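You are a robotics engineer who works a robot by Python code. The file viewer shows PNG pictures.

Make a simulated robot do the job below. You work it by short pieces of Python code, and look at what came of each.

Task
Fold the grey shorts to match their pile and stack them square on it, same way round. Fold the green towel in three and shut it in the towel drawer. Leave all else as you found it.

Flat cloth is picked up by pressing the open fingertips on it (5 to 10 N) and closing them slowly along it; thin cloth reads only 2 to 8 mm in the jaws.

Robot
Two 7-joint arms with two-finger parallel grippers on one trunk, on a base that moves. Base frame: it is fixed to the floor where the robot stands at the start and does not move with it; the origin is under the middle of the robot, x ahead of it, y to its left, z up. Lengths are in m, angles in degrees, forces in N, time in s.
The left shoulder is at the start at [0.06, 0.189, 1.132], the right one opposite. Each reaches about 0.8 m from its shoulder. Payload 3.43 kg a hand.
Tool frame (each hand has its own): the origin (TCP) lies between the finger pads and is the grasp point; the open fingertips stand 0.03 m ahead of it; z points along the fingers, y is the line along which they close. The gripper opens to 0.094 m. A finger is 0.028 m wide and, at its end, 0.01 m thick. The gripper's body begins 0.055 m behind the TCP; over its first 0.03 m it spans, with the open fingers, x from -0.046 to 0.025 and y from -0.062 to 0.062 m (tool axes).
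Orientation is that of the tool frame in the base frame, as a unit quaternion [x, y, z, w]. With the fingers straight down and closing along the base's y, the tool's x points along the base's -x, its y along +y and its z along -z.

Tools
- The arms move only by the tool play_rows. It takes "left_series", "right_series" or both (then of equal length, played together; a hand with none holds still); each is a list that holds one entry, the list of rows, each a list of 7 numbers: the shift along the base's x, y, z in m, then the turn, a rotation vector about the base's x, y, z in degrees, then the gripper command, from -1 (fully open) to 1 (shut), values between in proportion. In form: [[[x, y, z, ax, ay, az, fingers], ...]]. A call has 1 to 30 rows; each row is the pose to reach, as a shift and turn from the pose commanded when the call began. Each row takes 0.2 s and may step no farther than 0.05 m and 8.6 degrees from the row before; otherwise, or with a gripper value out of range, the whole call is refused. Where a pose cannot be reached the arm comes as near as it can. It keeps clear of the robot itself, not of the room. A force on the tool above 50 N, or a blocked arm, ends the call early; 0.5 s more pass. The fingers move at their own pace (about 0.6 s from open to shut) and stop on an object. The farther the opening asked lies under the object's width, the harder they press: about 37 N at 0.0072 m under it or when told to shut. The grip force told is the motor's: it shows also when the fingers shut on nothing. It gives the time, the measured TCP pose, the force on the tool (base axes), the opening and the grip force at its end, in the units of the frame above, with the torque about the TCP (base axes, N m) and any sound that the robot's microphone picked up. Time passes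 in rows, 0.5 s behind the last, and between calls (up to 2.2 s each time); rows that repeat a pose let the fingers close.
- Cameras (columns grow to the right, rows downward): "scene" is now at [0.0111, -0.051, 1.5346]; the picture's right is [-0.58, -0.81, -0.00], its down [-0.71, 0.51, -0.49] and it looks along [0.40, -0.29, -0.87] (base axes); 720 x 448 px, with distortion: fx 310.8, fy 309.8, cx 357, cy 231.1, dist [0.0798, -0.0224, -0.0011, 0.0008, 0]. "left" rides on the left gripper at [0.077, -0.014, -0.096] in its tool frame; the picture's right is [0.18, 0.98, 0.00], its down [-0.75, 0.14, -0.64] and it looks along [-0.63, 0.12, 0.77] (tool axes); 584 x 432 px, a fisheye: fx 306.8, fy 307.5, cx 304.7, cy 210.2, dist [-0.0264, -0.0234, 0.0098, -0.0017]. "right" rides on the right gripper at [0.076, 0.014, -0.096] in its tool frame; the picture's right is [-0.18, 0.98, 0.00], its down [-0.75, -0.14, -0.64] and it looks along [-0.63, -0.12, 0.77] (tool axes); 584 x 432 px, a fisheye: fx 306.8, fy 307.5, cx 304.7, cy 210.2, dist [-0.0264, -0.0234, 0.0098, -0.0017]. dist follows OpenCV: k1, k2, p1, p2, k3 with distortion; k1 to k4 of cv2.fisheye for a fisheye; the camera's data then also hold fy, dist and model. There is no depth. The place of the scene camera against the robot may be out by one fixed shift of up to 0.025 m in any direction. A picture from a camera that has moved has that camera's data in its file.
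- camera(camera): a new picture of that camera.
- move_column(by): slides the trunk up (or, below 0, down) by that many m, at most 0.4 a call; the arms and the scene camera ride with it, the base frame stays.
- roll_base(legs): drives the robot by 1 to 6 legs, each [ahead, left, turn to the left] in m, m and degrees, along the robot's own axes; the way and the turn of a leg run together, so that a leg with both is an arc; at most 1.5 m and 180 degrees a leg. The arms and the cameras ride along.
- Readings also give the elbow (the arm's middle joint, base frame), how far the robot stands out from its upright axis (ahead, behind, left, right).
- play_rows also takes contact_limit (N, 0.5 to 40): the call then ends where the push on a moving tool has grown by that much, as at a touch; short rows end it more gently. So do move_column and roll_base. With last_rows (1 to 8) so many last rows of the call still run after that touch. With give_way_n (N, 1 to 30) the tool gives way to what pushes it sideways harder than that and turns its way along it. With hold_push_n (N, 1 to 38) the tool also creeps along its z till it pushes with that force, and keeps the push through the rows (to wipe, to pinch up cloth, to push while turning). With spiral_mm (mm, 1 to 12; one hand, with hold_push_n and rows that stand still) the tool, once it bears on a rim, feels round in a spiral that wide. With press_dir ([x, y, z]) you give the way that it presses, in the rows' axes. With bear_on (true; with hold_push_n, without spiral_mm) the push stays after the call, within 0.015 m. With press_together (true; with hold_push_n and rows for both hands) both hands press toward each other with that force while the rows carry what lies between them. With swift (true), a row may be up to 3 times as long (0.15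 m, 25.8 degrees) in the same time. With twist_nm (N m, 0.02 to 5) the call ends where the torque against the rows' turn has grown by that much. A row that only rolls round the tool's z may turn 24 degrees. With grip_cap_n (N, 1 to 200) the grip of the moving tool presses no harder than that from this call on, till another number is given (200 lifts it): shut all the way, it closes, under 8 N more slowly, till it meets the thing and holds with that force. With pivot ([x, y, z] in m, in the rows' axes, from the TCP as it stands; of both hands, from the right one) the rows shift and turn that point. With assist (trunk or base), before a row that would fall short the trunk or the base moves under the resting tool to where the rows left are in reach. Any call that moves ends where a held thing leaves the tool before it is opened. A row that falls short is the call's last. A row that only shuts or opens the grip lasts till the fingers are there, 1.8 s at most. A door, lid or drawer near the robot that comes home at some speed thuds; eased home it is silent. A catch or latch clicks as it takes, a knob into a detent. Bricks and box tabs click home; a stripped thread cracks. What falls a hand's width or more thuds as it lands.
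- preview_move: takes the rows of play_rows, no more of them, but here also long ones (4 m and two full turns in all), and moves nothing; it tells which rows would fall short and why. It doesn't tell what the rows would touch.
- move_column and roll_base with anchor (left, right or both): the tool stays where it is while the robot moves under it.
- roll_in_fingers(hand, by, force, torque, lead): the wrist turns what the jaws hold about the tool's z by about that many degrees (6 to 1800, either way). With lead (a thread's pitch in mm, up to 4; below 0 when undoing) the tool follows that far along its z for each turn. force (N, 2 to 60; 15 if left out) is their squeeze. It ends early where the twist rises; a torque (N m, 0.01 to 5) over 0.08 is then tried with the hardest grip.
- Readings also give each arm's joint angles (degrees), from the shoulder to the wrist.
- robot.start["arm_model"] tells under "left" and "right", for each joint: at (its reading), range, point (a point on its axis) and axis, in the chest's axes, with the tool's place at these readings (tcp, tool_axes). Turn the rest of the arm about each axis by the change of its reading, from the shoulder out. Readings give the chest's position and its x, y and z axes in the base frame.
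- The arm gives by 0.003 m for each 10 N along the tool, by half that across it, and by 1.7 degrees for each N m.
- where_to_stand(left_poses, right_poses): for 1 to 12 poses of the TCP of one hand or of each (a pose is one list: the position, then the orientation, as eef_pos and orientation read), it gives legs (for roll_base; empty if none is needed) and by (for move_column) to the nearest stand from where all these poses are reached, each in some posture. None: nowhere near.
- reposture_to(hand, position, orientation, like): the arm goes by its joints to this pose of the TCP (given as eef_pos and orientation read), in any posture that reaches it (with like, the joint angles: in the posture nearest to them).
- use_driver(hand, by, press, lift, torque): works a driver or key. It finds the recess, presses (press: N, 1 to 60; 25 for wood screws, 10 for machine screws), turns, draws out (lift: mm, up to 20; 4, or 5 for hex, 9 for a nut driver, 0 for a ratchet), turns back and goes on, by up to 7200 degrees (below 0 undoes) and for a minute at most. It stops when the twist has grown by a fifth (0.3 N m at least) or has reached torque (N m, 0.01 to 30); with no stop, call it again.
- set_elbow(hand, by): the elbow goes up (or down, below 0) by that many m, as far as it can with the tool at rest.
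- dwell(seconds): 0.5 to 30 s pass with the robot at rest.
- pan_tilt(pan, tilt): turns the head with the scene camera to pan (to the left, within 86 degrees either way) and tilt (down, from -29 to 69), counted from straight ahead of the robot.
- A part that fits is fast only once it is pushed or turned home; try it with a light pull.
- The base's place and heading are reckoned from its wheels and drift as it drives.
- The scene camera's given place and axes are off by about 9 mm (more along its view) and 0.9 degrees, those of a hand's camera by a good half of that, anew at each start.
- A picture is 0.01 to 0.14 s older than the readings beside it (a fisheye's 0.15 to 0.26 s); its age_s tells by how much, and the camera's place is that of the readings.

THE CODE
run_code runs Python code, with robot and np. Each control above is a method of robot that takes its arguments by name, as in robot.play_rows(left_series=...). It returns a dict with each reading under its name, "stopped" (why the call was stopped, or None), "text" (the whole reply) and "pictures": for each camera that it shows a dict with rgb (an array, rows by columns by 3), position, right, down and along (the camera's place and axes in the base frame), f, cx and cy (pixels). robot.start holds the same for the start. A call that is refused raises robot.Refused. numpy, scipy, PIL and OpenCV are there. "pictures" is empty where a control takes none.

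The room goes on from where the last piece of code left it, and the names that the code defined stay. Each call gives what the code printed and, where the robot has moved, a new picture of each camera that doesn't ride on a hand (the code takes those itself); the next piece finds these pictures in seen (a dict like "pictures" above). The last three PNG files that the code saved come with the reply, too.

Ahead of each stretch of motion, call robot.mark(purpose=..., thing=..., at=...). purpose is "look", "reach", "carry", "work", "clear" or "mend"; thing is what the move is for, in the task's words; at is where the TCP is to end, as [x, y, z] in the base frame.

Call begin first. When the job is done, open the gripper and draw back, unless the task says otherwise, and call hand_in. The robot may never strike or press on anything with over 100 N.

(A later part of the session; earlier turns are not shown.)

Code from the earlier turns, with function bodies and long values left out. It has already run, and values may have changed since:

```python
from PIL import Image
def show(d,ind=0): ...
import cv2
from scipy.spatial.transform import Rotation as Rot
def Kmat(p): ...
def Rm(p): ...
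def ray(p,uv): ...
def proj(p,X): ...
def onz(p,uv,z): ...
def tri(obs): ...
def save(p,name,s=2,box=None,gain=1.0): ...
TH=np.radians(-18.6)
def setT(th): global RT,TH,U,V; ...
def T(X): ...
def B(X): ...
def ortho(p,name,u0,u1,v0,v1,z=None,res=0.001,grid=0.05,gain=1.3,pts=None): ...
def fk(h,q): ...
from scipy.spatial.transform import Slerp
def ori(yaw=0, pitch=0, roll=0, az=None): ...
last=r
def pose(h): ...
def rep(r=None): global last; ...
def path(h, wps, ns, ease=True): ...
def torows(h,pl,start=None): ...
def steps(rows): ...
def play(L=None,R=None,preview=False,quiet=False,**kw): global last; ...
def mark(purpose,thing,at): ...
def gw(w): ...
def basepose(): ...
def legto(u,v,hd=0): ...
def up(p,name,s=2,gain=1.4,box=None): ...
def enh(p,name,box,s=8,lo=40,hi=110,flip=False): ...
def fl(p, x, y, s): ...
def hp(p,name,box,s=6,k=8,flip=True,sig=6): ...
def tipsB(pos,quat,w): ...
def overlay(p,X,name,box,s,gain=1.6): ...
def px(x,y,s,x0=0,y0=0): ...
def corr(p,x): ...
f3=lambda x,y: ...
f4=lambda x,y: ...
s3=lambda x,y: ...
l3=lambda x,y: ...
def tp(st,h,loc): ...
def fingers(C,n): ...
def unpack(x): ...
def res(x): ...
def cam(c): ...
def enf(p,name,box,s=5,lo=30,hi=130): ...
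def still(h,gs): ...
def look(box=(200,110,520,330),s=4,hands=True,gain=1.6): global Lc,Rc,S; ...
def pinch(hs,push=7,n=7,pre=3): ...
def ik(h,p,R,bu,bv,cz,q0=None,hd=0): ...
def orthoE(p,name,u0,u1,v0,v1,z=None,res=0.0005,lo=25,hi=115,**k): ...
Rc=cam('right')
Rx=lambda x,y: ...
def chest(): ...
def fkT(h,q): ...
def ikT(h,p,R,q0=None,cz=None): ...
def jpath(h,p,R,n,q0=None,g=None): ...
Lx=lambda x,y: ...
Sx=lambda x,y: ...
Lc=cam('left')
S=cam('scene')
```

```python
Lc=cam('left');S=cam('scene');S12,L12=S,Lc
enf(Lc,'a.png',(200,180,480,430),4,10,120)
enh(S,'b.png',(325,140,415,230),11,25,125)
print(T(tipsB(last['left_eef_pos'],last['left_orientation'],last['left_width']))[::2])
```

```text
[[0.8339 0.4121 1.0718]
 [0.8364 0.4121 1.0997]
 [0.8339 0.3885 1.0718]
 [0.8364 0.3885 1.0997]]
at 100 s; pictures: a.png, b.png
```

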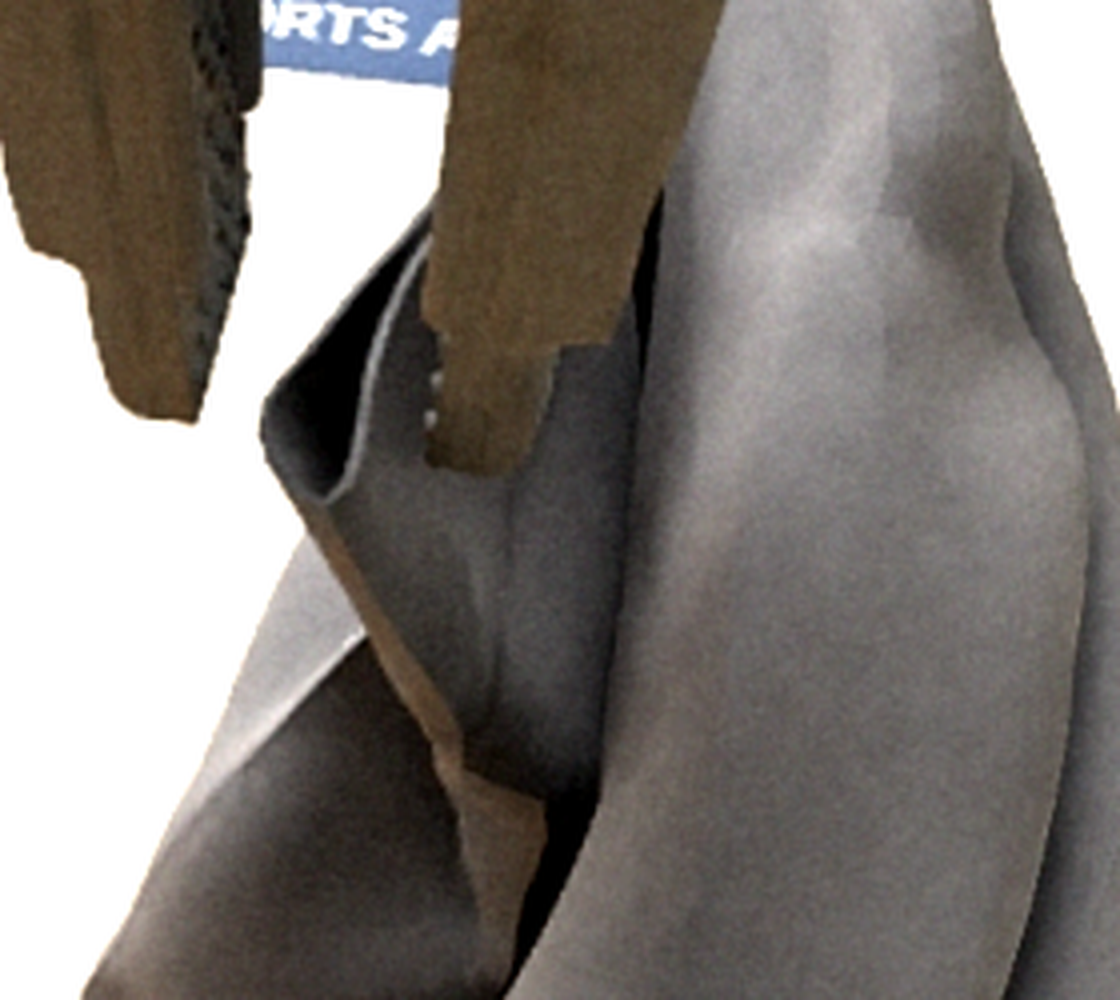

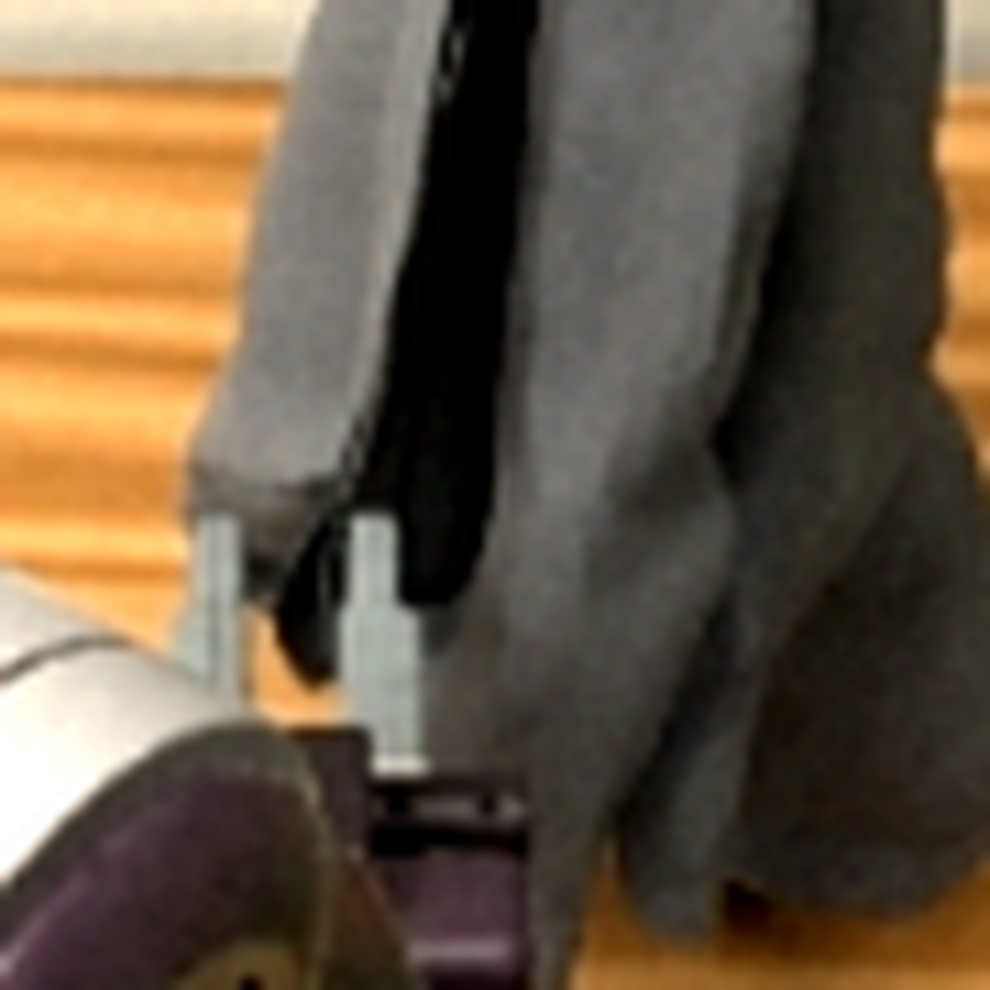

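```python
Lx=lambda x,y:fl(L12,200*4+x,180*4+y,4);Sx=lambda x,y:px(x,y,11,325,140)
for nm,o in [('loop bottom',[(L12,Lx(322,502)),(S12,Sx(318,685))]),('loop left',[(L12,Lx(265,415)),(S12,Sx(275,620))])]:
    X,e=tri(o);print(nm,T(X),e)
```

```text
loop bottom [0.8201 0.3958 1.0616] [0.001, 0.001]
loop left [0.8296 0.4048 1.0735] [0.0005, 0.0005]
at 100 s; pictures: none, as the robot has not moved
```

```python
mark('mend','grey shorts',[0.832,0.402,1.075])
play(L=path('left',[([0.832,0.402,1.075],ori(-16,85),gw(0.034)),([0.833,0.399,1.075],None,1),(None,None,1)],[2,2,2]))
Lc=cam('left');S=cam('scene')
enf(Lc,'a.png',(200,180,480,430),4,10,120)
enh(S,'b.png',(325,140,415,230),11,25,125)
```

```text
t 101.0 stopped: None | base [0.4208, 0.2538, -18.2] chest z 1.2496
  left [0.834  0.3997 1.0744] z [ 0.96 -0.28 -0.08] y [0.28 0.96 0.  ] F [-0.5  0.2  0.9] w 0.0061 gf 37.4 q [-23.0, 19.0, 74.4, 78.7, 6.7, -77.2, -1.1]
  right [0.8808 0.3199 1.4093] z [ 0.7  -0.01 -0.71] y [ 0.01  1.   -0.  ] F [ 0.6  0.2 -2.3] w 0.0039 gf 27.9 q [-20.5, 9.6, 7.6, 78.2, -21.5, 43.9, 31.2]
  >> left joints allow a turn about the tool's z of: [170.0, -170.0]
at 101 s; pictures: scene, a.png, b.png
```

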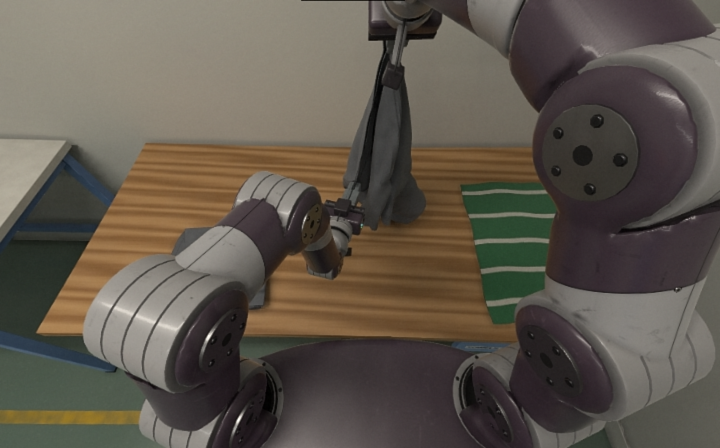

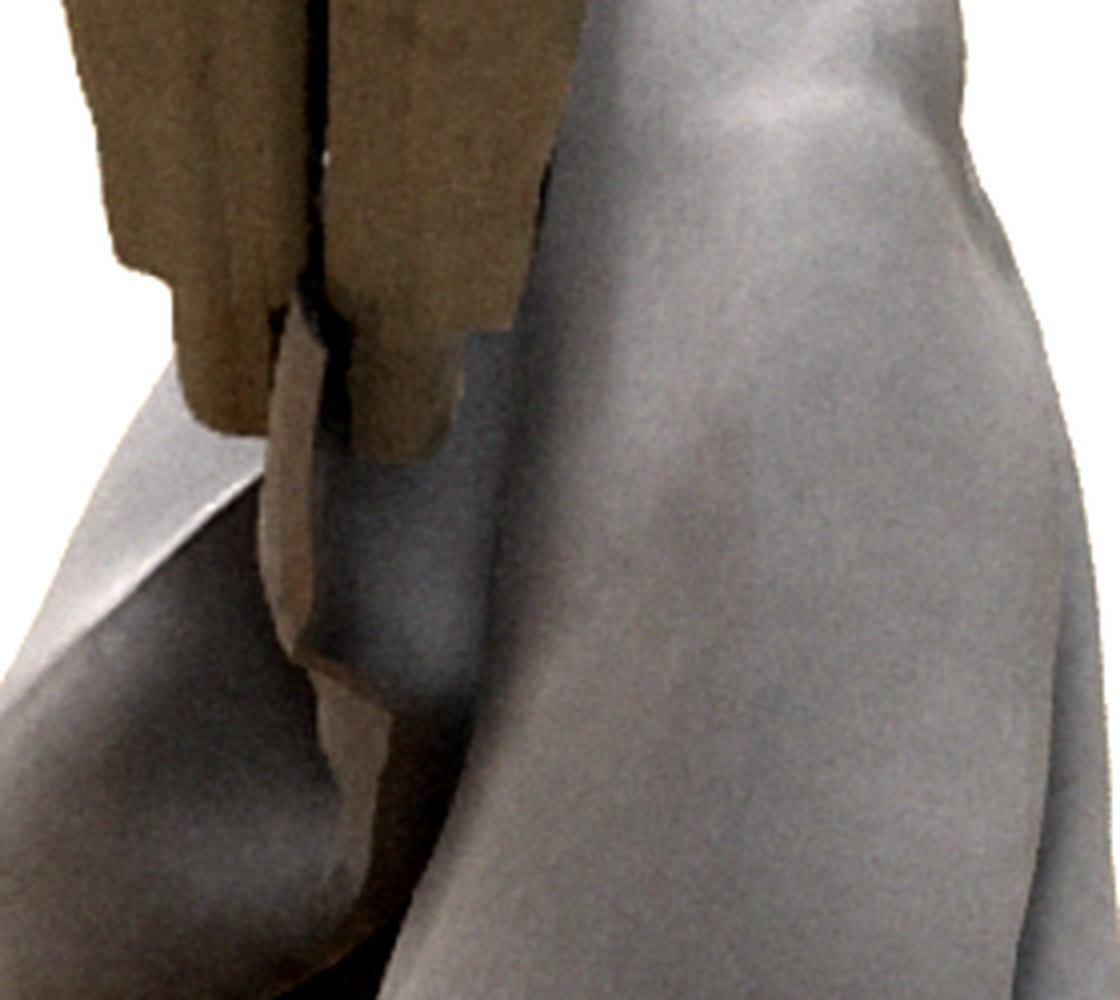

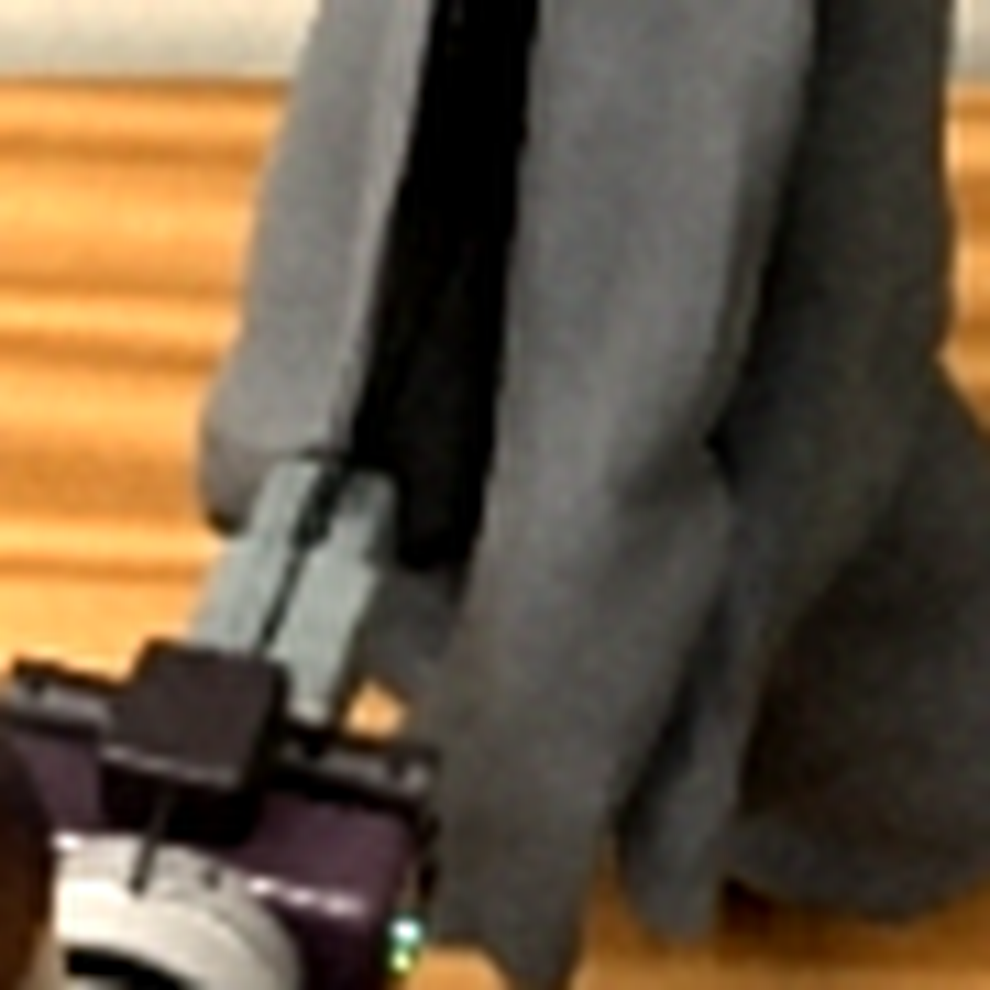

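```python
def tip(h):
    p,R=pose(h);return p+R.apply([0,0,0.02])
def fromtip(t,R): return np.array(t)-R.apply([0,0,0.02])
n=20;Lp=[];Rp=[]
tl,tr=tip('left'),tip('right');d0=tl-tr;m0=(tl+tr)/2;m1=np.array([0.92,0.335,1.385]);d1=np.array([0,0.322,0]);print(np.linalg.norm(d0))
SL=Slerp([0,1],Rot.concatenate([pose('left')[1],ori(-90,60,az=0)]));SR=Slerp([0,1],Rot.concatenate([pose('right')[1],ori(90,60,az=0)]))
for i in range(1,n+1):
    s=i/n;e=0.5*s+0.5*(3*s*s-2*s**3);d=d0+(d1-d0)*e;d*=(np.linalg.norm(d0)*(1-e)+0.322*e-0.012*np.sin(np.pi*s))/np.linalg.norm(d)
    m=m0+(m1-m0)*e
    Lp.append((fromtip(m+d/2,SL(s)),SL(s),1));Rp.append((fromtip(m-d/2,SR(s)),SR(s),1))
print(np.array([x[0] for x in Rp])[::4])
play(Lp,Rp,preview=True)
```

```text
0.3334208404829915
[[0.8816 0.3153 1.4113]
 [0.8871 0.2835 1.4221]
 [0.8928 0.2366 1.4235]
 [0.897  0.1979 1.4094]
 [0.9005 0.1801 1.3978]]
steps [(np.float64(0.0242), np.float64(4.45)), (np.float64(0.0122), np.float64(4.56))] 20 every row is in reach
at 103 s; pictures: scene
```

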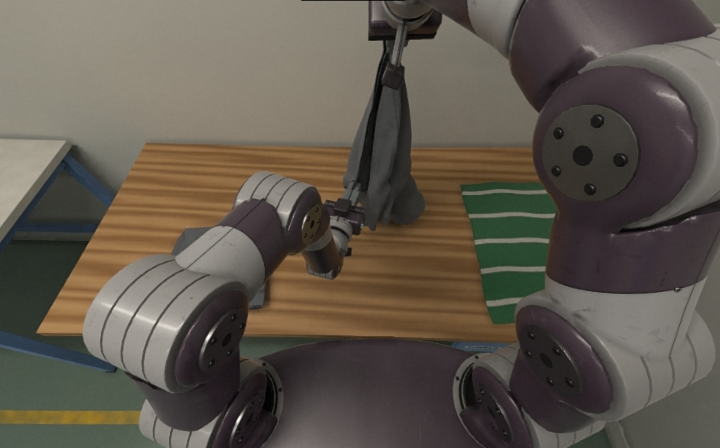

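```python
mark('work','grey shorts',Lp[-1][0])
play(Lp,Rp)
look((200,0,520,300),3.4)
```

```text
t 107.7 stopped: None | base [0.4208, 0.2538, -18.2] chest z 1.2517
  left [0.9027 0.4942 1.3949] z [ 0.86  0.   -0.5 ] y [0.5  0.   0.86] F [-0.9 -2.9 -0.9] w 0.0061 gf 37.3 q [-11.7, -8.9, 37.5, 75.4, -31.5, 19.3, -54.1]
  right [0.9021 0.1741 1.395 ] z [ 0.87  0.01 -0.5 ] y [-0.5  -0.   -0.87] F [ 0.6  3.2 -1. ] w 0.0039 gf 28.4 q [2.6, 1.9, 11.8, 96.0, 13.7, 10.5, -104.7]
  >> left joints allow a turn about the tool's z of: [130.0, -230.0]
  >> right joints allow a turn about the tool's z of: [280.0, -70.0]
at 108 s; pictures: scene, s.png, l.png, r.png
```

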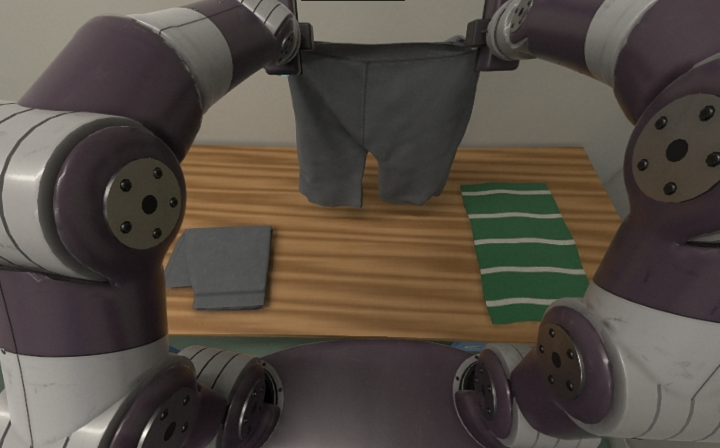

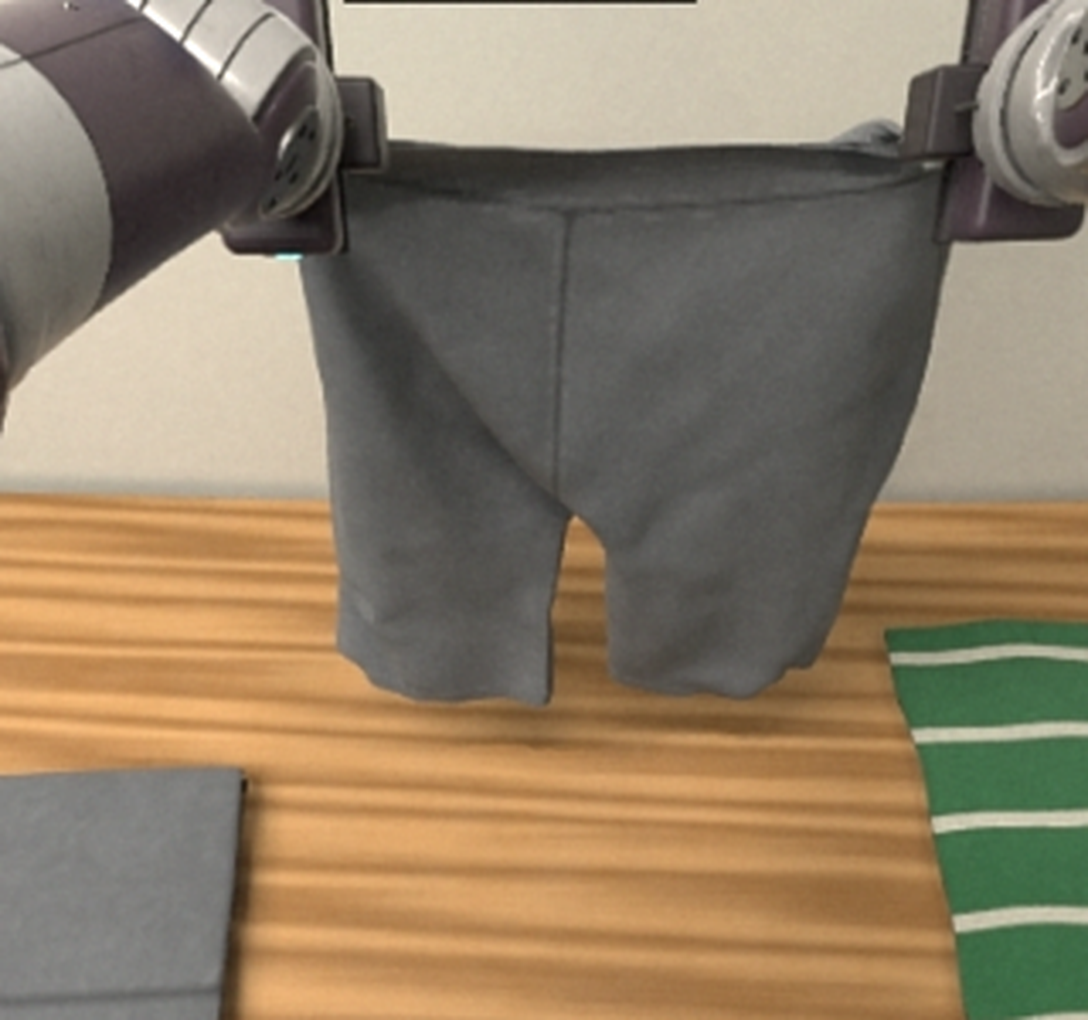

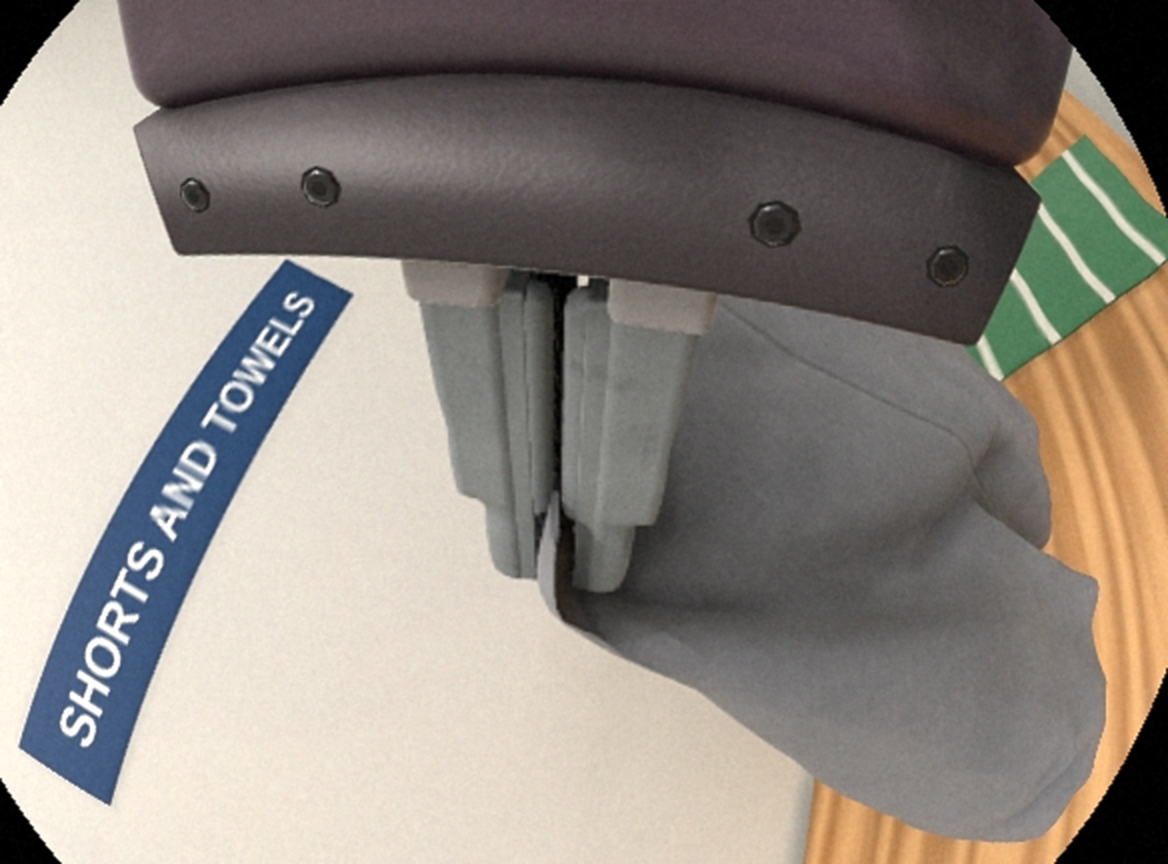

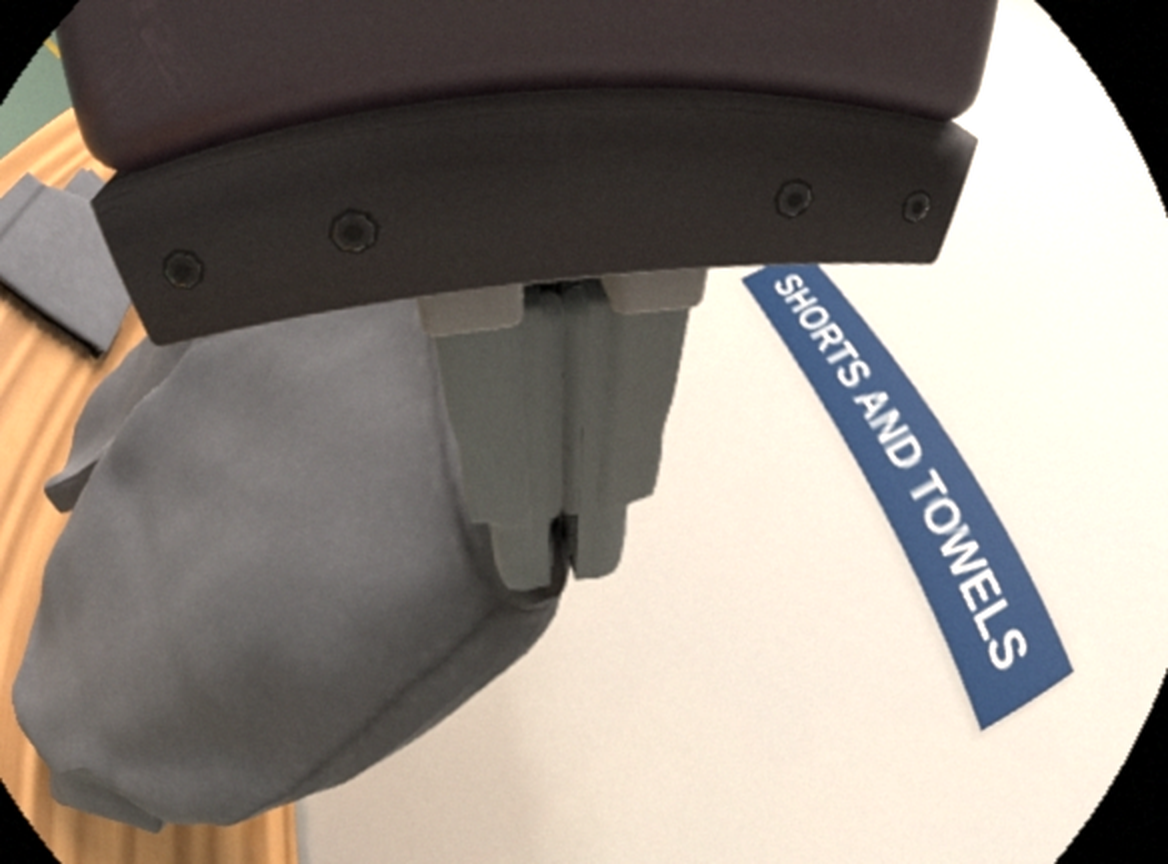

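```python
S=cam('scene');S13=S
def front(p,name,u,v0,v1,z0,z1,res=0.0006,lo=25,hi=125):
    zs=np.arange(z1,z0,-res);vs=np.arange(v1,v0,-res);vv,zz=np.meshgrid(vs,zs)
    uv=proj(p,B(np.c_[np.full(vv.size,u),vv.ravel(),zz.ravel()])).astype(np.float32).reshape(len(zs),len(vs),2)
    im=cv2.remap(np.clip((p['rgb'].astype(float)-lo)/(hi-lo)*255,0,255).astype(np.uint8),uv[...,0],uv[...,1],cv2.INTER_CUBIC)
    ov=im.copy()
    for z in np.arange(np.ceil(z0/.05)*.05,z1,.05):
        y=int((z1-z)/res);cv2.line(ov,(0,y),(im.shape[1],y),(0,255,255),1);cv2.putText(im,f'{z:.2f}',(2,y+4),0,0.4,(255,0,0),1);cv2.putText(ov,f'{z:.2f}',(2,y+4),0,0.4,(255,0,0),1)
    for v in np.arange(np.ceil(v0/.05)*.05,v1,.05):
        x=int((v1-v)/res);cv2.line(ov,(x,0),(x,im.shape[0]),(0,255,255),1);cv2.putText(im,f'{v:.2f}',(x-14,12),0,0.4,(255,0,0),1);cv2.putText(ov,f'{v:.2f}',(x-14,12),0,0.4,(255,0,0),1)
    Image.fromarray(cv2.addWeighted(ov,.25,im,.75,0)).save(name)
front(S,'a.png',0.93,0.02,0.65,0.8,1.45)
```

```text
at 110 s; pictures: a.png
```

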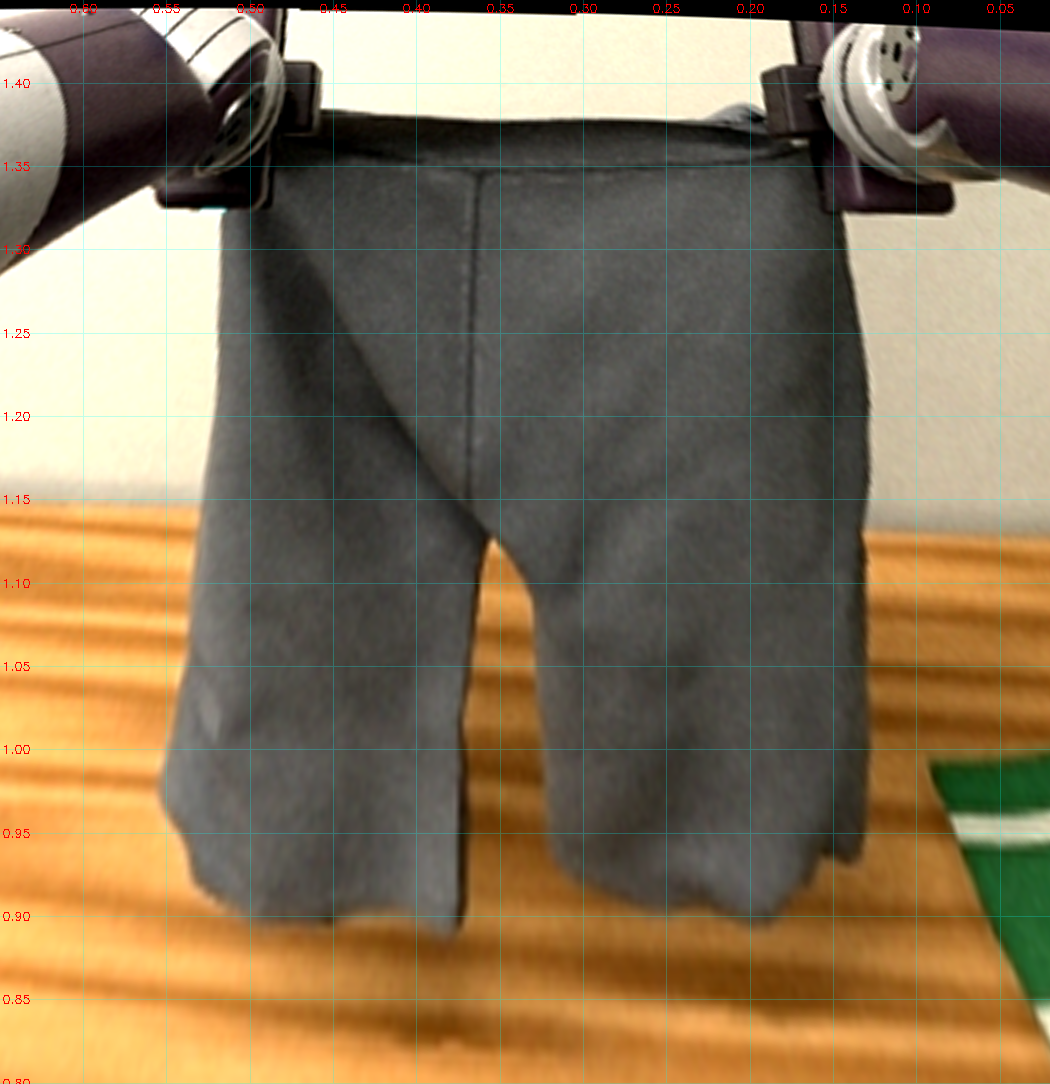

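```python
vc=0.338;sep=0.316
def pair(wps,ns,vc,sep,yl=-90,yr=90):
    Lw=[(fromtip([u,vc+sep/2,z],ori(yl,pt,az=0)),ori(yl,pt,az=0),g) for u,z,pt,g in wps]
    Rw=[(fromtip([u,vc-sep/2,z],ori(yr,pt,az=0)),ori(yr,pt,az=0),g) for u,z,pt,g in wps]
    return path('left',Lw,ns),path('right',Rw,ns)
wps=[(1.135,1.345,80,1),(1.07,1.27,72,1),(0.83,1.03,45,1),(0.66,0.87,25,1),(0.605,0.835,20,1)]
Lp,Rp=pair(wps,[8,3,9,6,3],vc,sep)
play(Lp,Rp,preview=True)
q=None
for x in Lp[::3]+[Lp[-1]]:
    q,e=ikT('left',x[0],x[1],q);print(x[0],q.round(0),round(e,1))
```

```text
steps [(np.float64(0.0562), np.float64(3.33)), (np.float64(0.0564), np.float64(3.33))] 29 every row is in reach
[0.9589 0.4946 1.394 ] [-10.   4.  34.  65. -31.  18. -56.] 0.0
[1.0705 0.4955 1.382 ] [ -8.  32.  22.  43. -30.  15. -58.] 0.0
[1.1129 0.496  1.3584] [ -8.  42.  30.  23. -41.  11. -48.] 0.0
[1.078  0.496  1.3036] [ -8.  28.  58.  15. -54.   9. -34.] 0.0
[1.0025 0.496  1.2259] [ -9.   7.  85.  17. -61.   9. -26.] 0.0
[0.9241 0.496  1.1484] [ -11.   -7.   92.   41. -104.    9.   20.] 0.0
[0.8428 0.496  1.0701] [ -13.  -12.   92.   63. -137.   14.   56.] 0.0
[0.7588 0.496  0.9874] [ -16.   -8.   92.   76. -151.   20.   75.] 0.0
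[0.6746 0.496  0.9067] [ -19.    5.   92.   81. -160.   26.   88.] 0.0
[0.6138 0.496  0.8622] [ -25.   15.   92.   82. -161.   30.   96.] 2.0
[0.5982 0.496  0.8538] [ -26.   17.   92.   82. -161.   30.   98.] 2.8
at 112 s; pictures: scene
```

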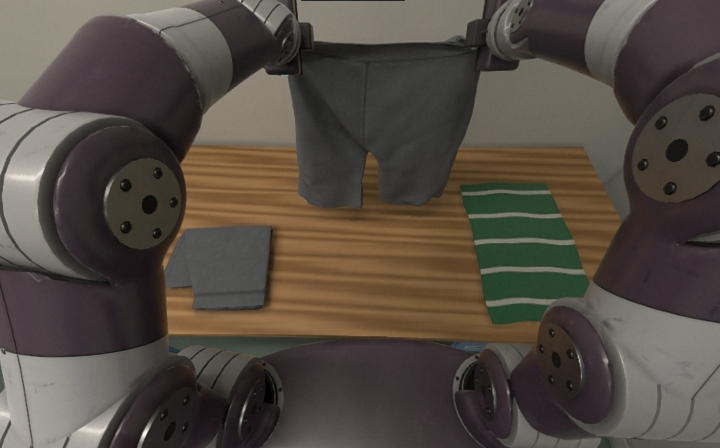

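```python
Lp,Rp=pair([(1.135,1.345,76,1)],[8],vc,sep)
play(Lp,Rp,preview=True)
mark('work','grey shorts',[0.605,vc+sep/2,0.85])
play(Lp,Rp,quiet=True)
Lp,Rp=pair([(1.07,1.28,62,1),(0.83,1.04,30,1),(0.665,0.875,12,1),(0.605,0.828,10,1)],[4,9,7,4],vc,sep)
play(Lp,Rp,preview=True)
play(Lp,Rp)
look((220,130,520,350),4)
```

```text
steps [(np.float64(0.0272), np.float64(2.04)), (np.float64(0.0273), np.float64(1.99))] 8 every row is in reach
steps [(np.float64(0.0398), np.float64(3.56)), (np.float64(0.0398), np.float64(3.56))] 24 every row is in reach
t 122.2 stopped: None | base [0.4208, 0.2538, -18.2] chest z 1.2485
  left [0.5983 0.4961 0.8492] z [ 0.18  0.01 -0.98] y [0.98 0.   0.18] F [ 0.1 -0.6  0.4] w 0.0061 gf 36.6 q [-20.9, 12.7, 94.5, 76.1, -163.0, 13.4, 94.0]
  right [0.598  0.1801 0.8491] z [ 0.18 -0.01 -0.98] y [-0.98 -0.   -0.18] F [0.4 0.7 0.2] w 0.0037 gf 27.8 q [1.9, 36.9, 62.2, 102.2, 0.2, -31.7, -91.7]
  >> left joints allow a turn about the tool's z of: [260.0, -80.0]
  >> right joints allow a turn about the tool's z of: [260.0, -80.0]
at 122 s; pictures: scene, s.png, l.png, r.png
```

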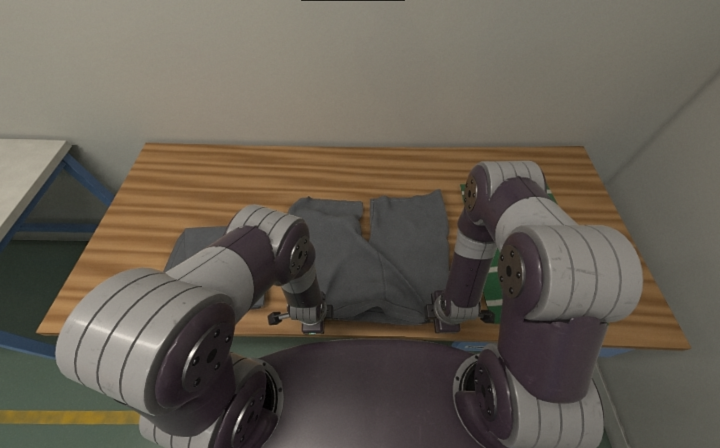

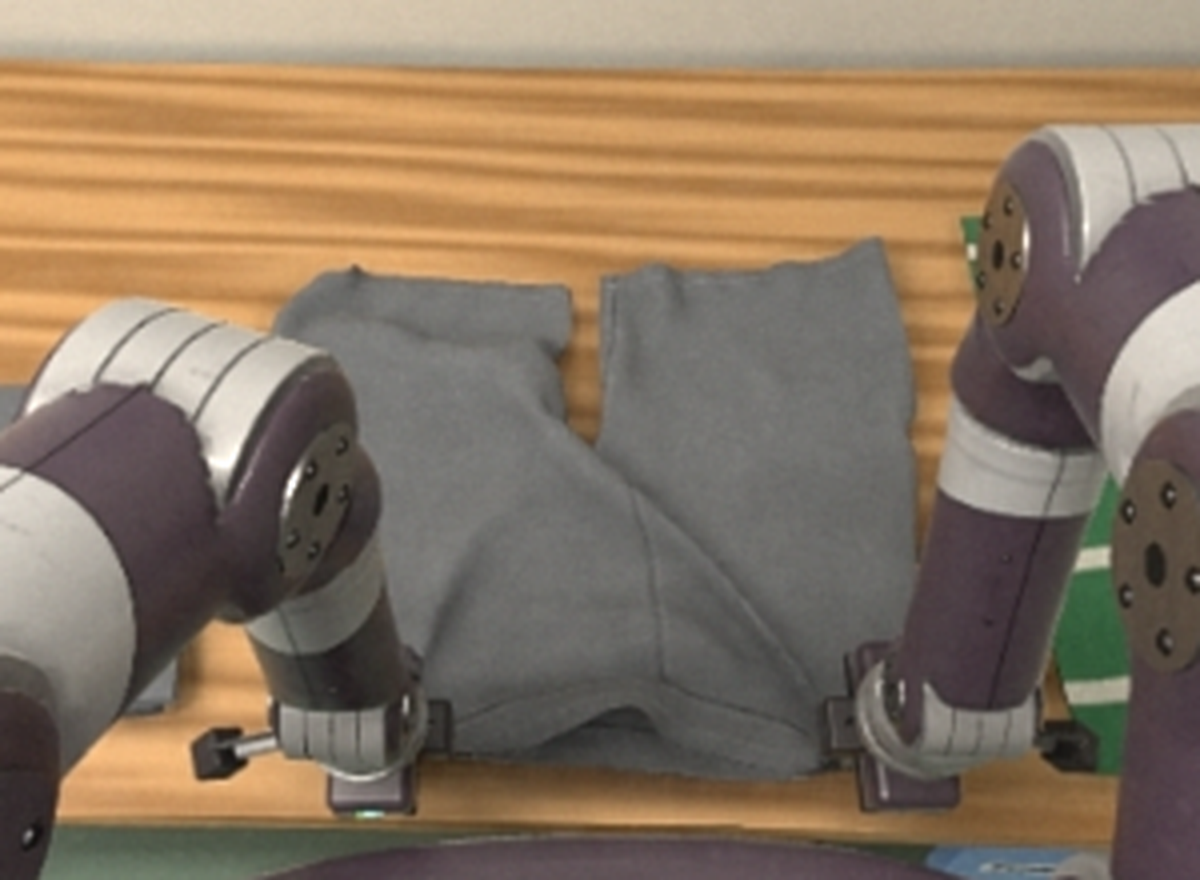

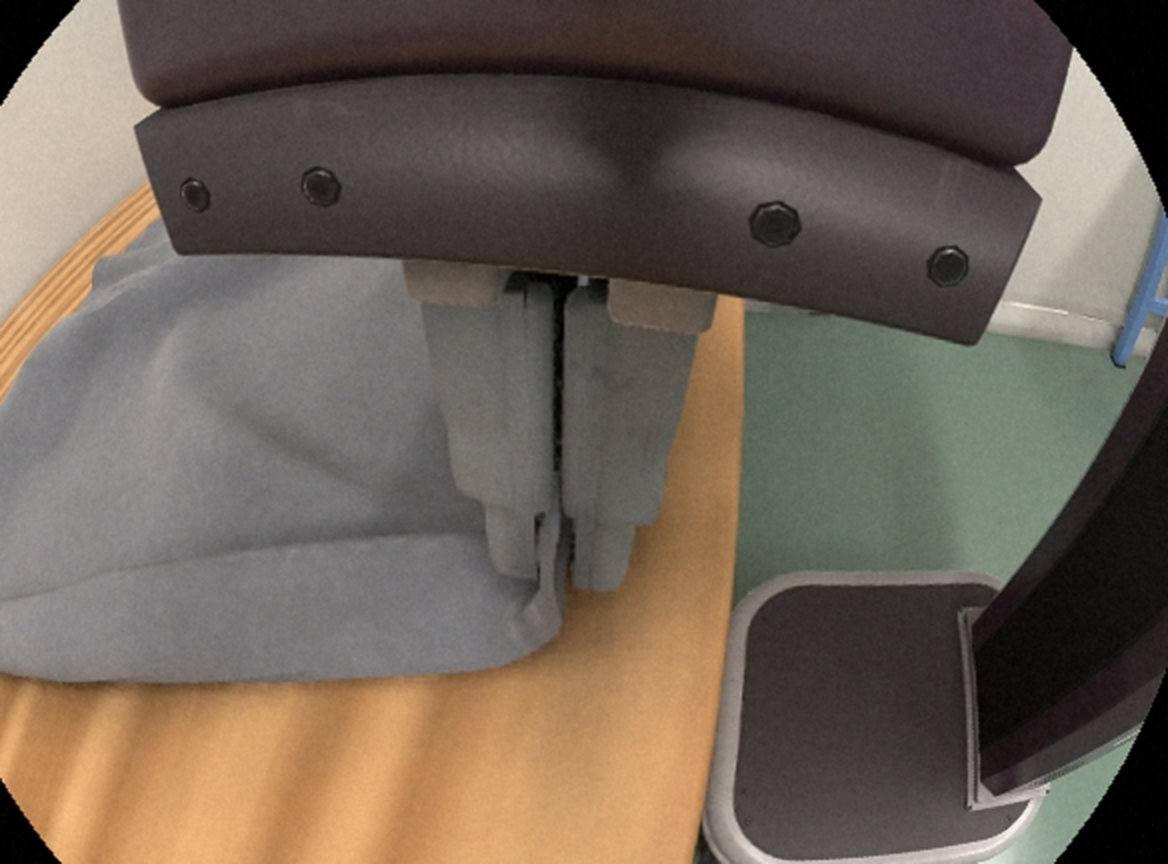

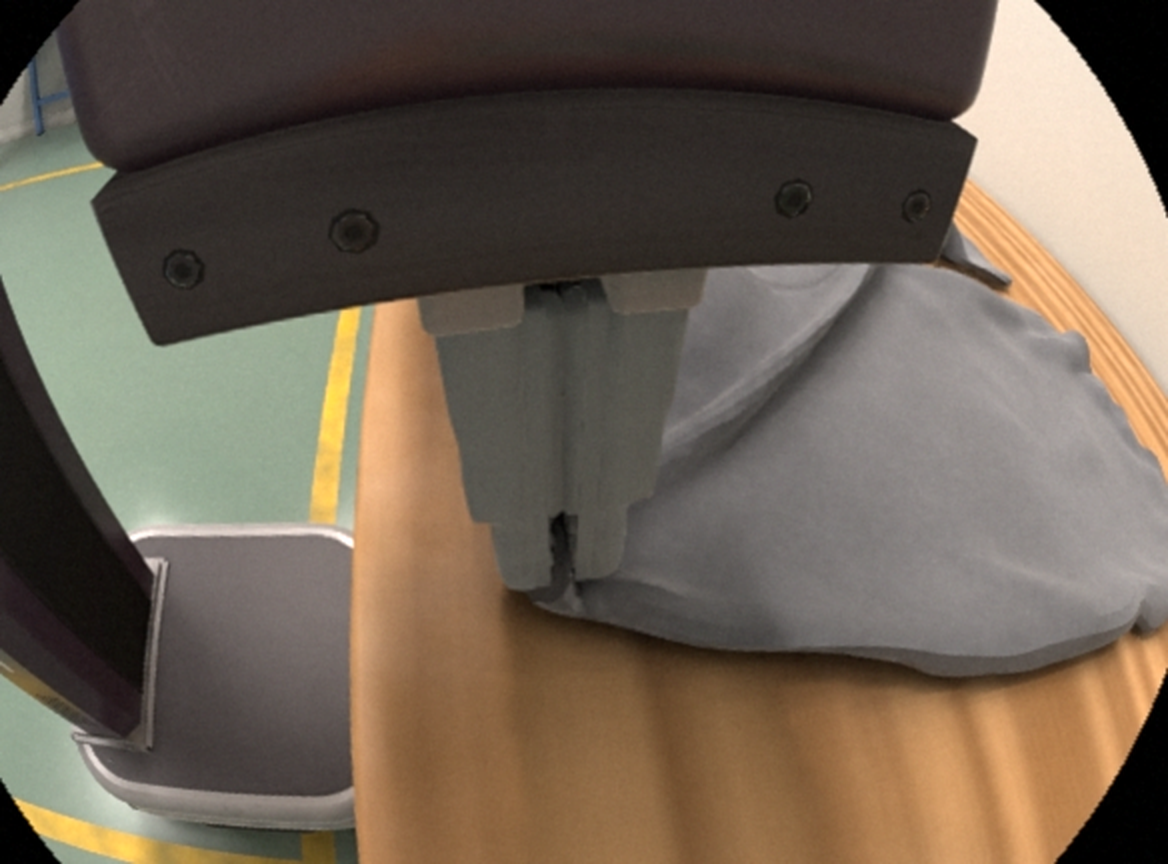

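```python
S14,L14,R14=S,Lc,Rc
orthoE(S,'a.png',0.55,1.15,0.0,0.68,z=0.81,res=0.00055,lo=30,hi=120);
orthoE(Lc,'b.png',0.55,1.0,0.35,0.65,z=0.81,res=0.0005,lo=40,hi=130);
orthoE(Rc,'c.png',0.55,1.0,0.05,0.40,z=0.81,res=0.0005,lo=40,hi=130);
```

```text
at 122 s; pictures: a.png, b.png, c.png
```

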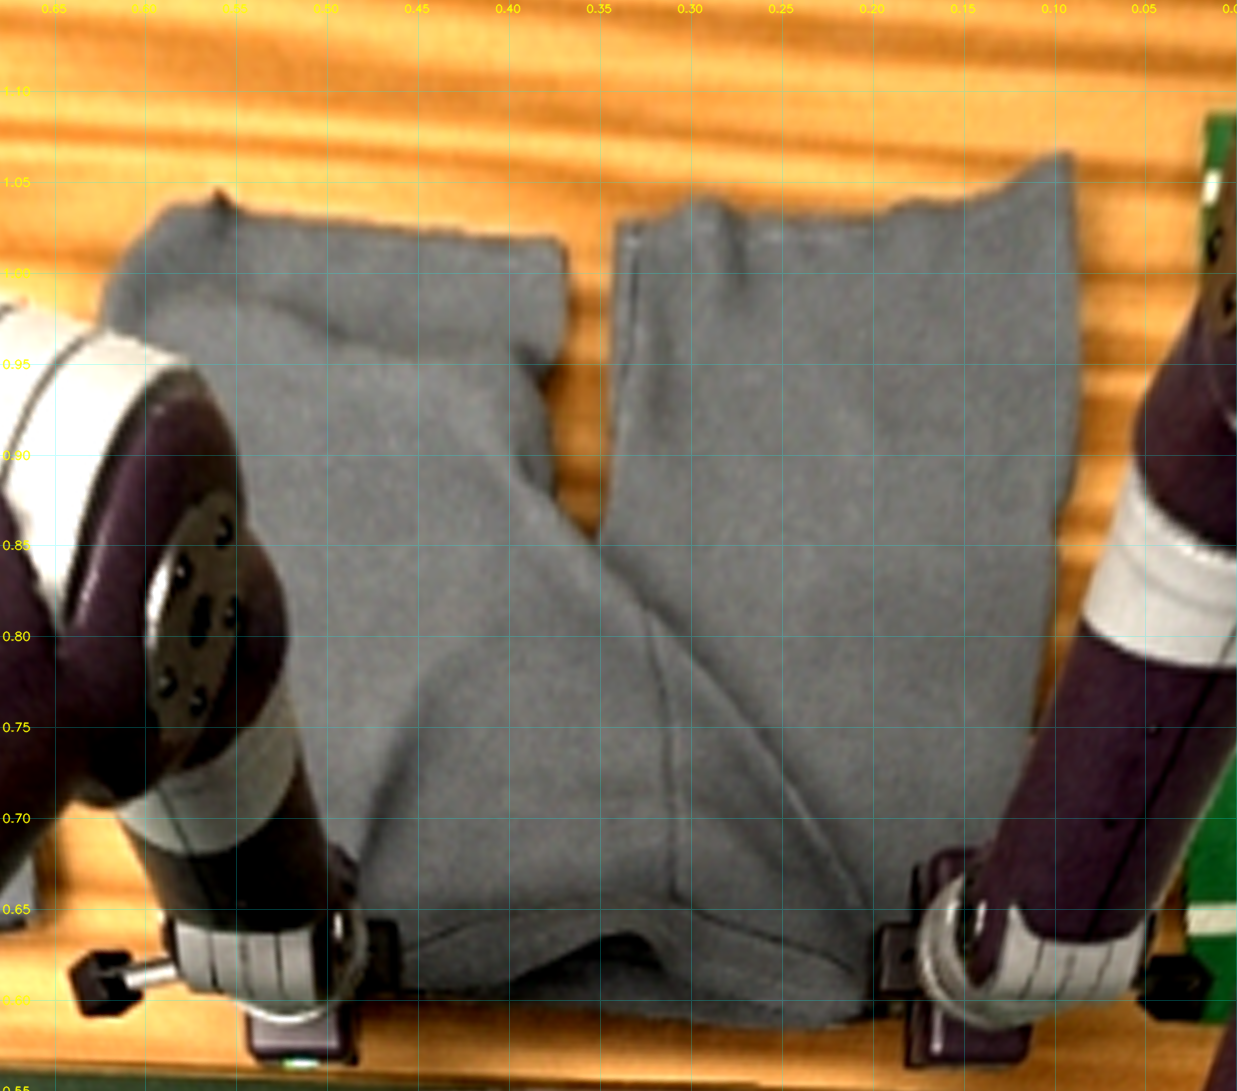

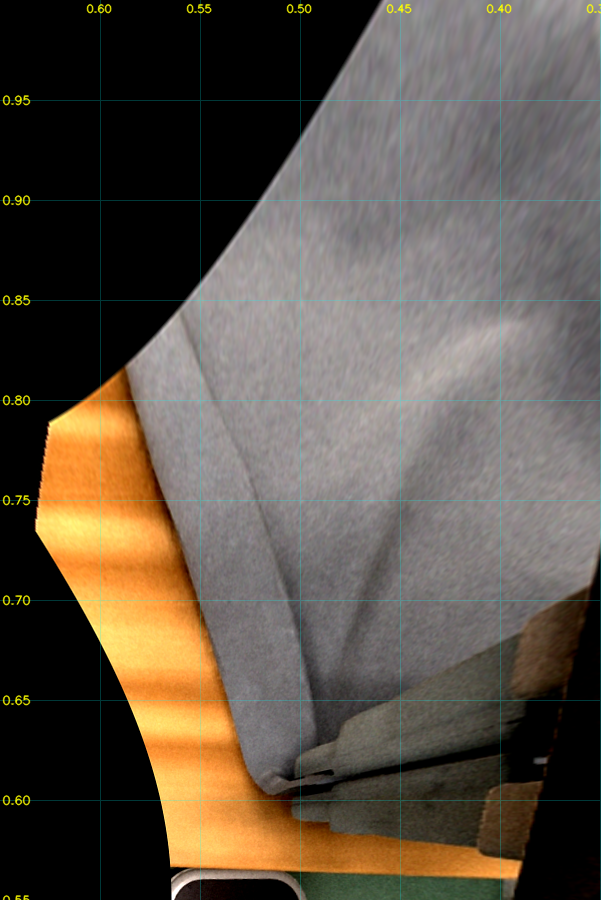

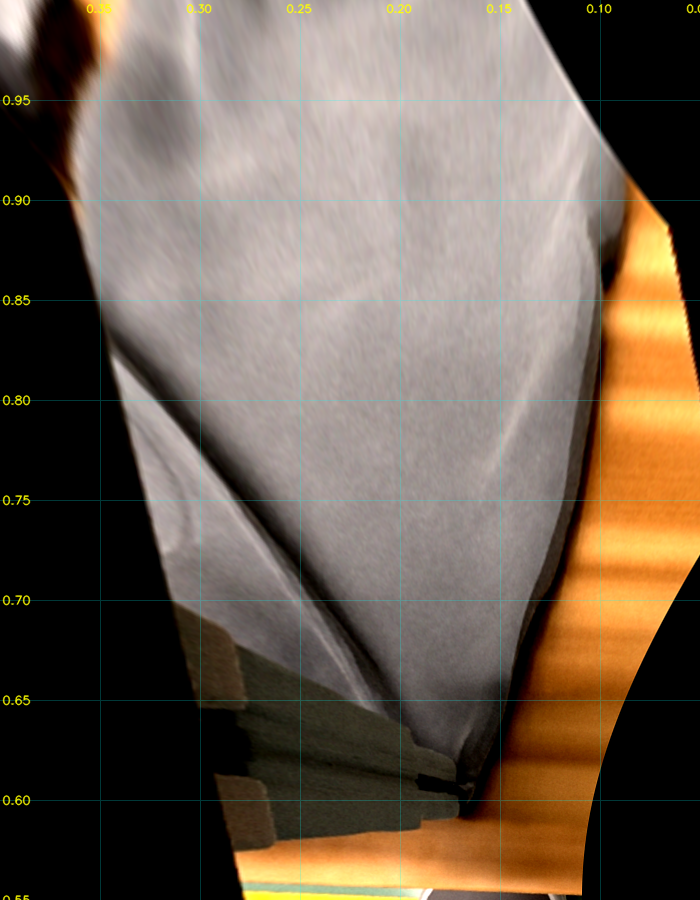

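```python
pl,Rl=pose('left');pr,Rr=pose('right')
Lp=path('left',[(pl+[0,0.002,-0.003],None,gw(0.04)),(pl+[-0.005,0.01,0.04],None,gw(0.06)),(pl+[0.04,0.04,0.11],None)],[2,2,3])
Rp=path('right',[(pr+[0,-0.002,-0.003],None,gw(0.04)),(pr+[-0.005,-0.01,0.04],None,gw(0.06)),(pr+[0.04,-0.04,0.11],None)],[2,2,3])
play(Lp,Rp,preview=True)
mark('clear','grey shorts',Lp[-1][0])
play(Lp,Rp)
def repost(h,p,R,like=None):
    a=dict(hand=h,position=[float(x) for x in B(p)],orientation=[float(x) for x in (Rot.from_euler('z',TH)*R).as_quat()])
    if like is not None: a['like']=[float(x) for x in like]
    rep(robot.reposture_to(**a))
q,e=ikT('left',[0.78,0.78,0.98],ori(-50,15,az=0),[25,40,20,90,0,15,-70]);print(q,e)
mark('reach','grey shorts',[0.78,0.78,0.98])
repost('left',[0.78,0.78,0.98],ori(-50,15,az=0),q)
play(R=path('right',[([0.78,-0.04,0.98],ori(50,15,az=0))],[6]))
S=cam('scene');S15=S
orthoE(S,'a.png',0.55,1.15,0.0,0.70,z=0.81,res=0.00055,lo=30,hi=120);
```

```text
steps [(np.float64(0.0356), np.float64(0.0)), (np.float64(0.0356), np.float64(0.0))] 7 every row is in reach
t 124.6 stopped: None | base [0.4208, 0.2538, -18.2] chest z 1.2485
  left [0.6385 0.5366 0.9586] z [ 0.18  0.01 -0.98] y [0.98 0.   0.18] F [-0.3  0.1  0.2] w 0.0602 gf 0.2 q [-7.5, 0.0, 71.1, 102.6, -157.2, 4.0, 74.6]
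  right [0.6389 0.1401 0.9575] z [ 0.17 -0.   -0.99] y [-0.99  0.   -0.17] F [0.3 0.  0.1] w 0.0598 gf 0.1 q [12.0, 17.8, 48.4, 116.9, -9.1, -12.8, -92.7]
  >> left joints allow a turn about the tool's z of: [250.0, -240.0]
  >> right joints allow a turn about the tool's z of: [260.0, -230.0]
[  31.1739   35.3526   34.5615   82.0446   27.2575   17.0081 -106.9429] 0.0008663440410824225
t 128.6 stopped: None | base [0.4208, 0.2538, -18.2] chest z 1.2511
  left [0.7796 0.7802 0.9801] z [ 0.26  0.   -0.97] y [0.74 0.64 0.2 ] F [-0.6  0.1  0.9] w 0.0602 gf 0.1 q [31.5, 29.7, 46.3, 73.4, 24.7, 19.3, -104.4]
  right [0.6382 0.1408 0.958 ] z [ 0.17 -0.   -0.99] y [-0.99  0.   -0.17] F [0.1 0.  0.3] w 0.0598 gf 0.2 q [12.1, 17.2, 50.1, 115.7, -9.1, -12.9, -92.6]
t 130.4 stopped: None | base [0.4208, 0.2538, -18.2] chest z 1.2512
  left [0.78   0.7792 0.9806] z [ 0.26  0.   -0.97] y [0.74 0.64 0.2 ] F [-0.8  0.2  0.1] w 0.0602 gf 0.0 q [31.5, 29.6, 46.4, 73.5, 24.8, 19.2, -104.6]
  right [ 0.7805 -0.0418  0.9799] z [ 0.25 -0.   -0.97] y [-0.74  0.64 -0.2 ] F [-0.1 -0.3  0.5] w 0.0598 gf 0.0 q [33.6, 60.2, -13.8, 110.7, -142.3, -13.0, 60.6]
  >> right joints allow a turn about the tool's z of: [110.0, -230.0]
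at 130 s; pictures: scene, a.png
```

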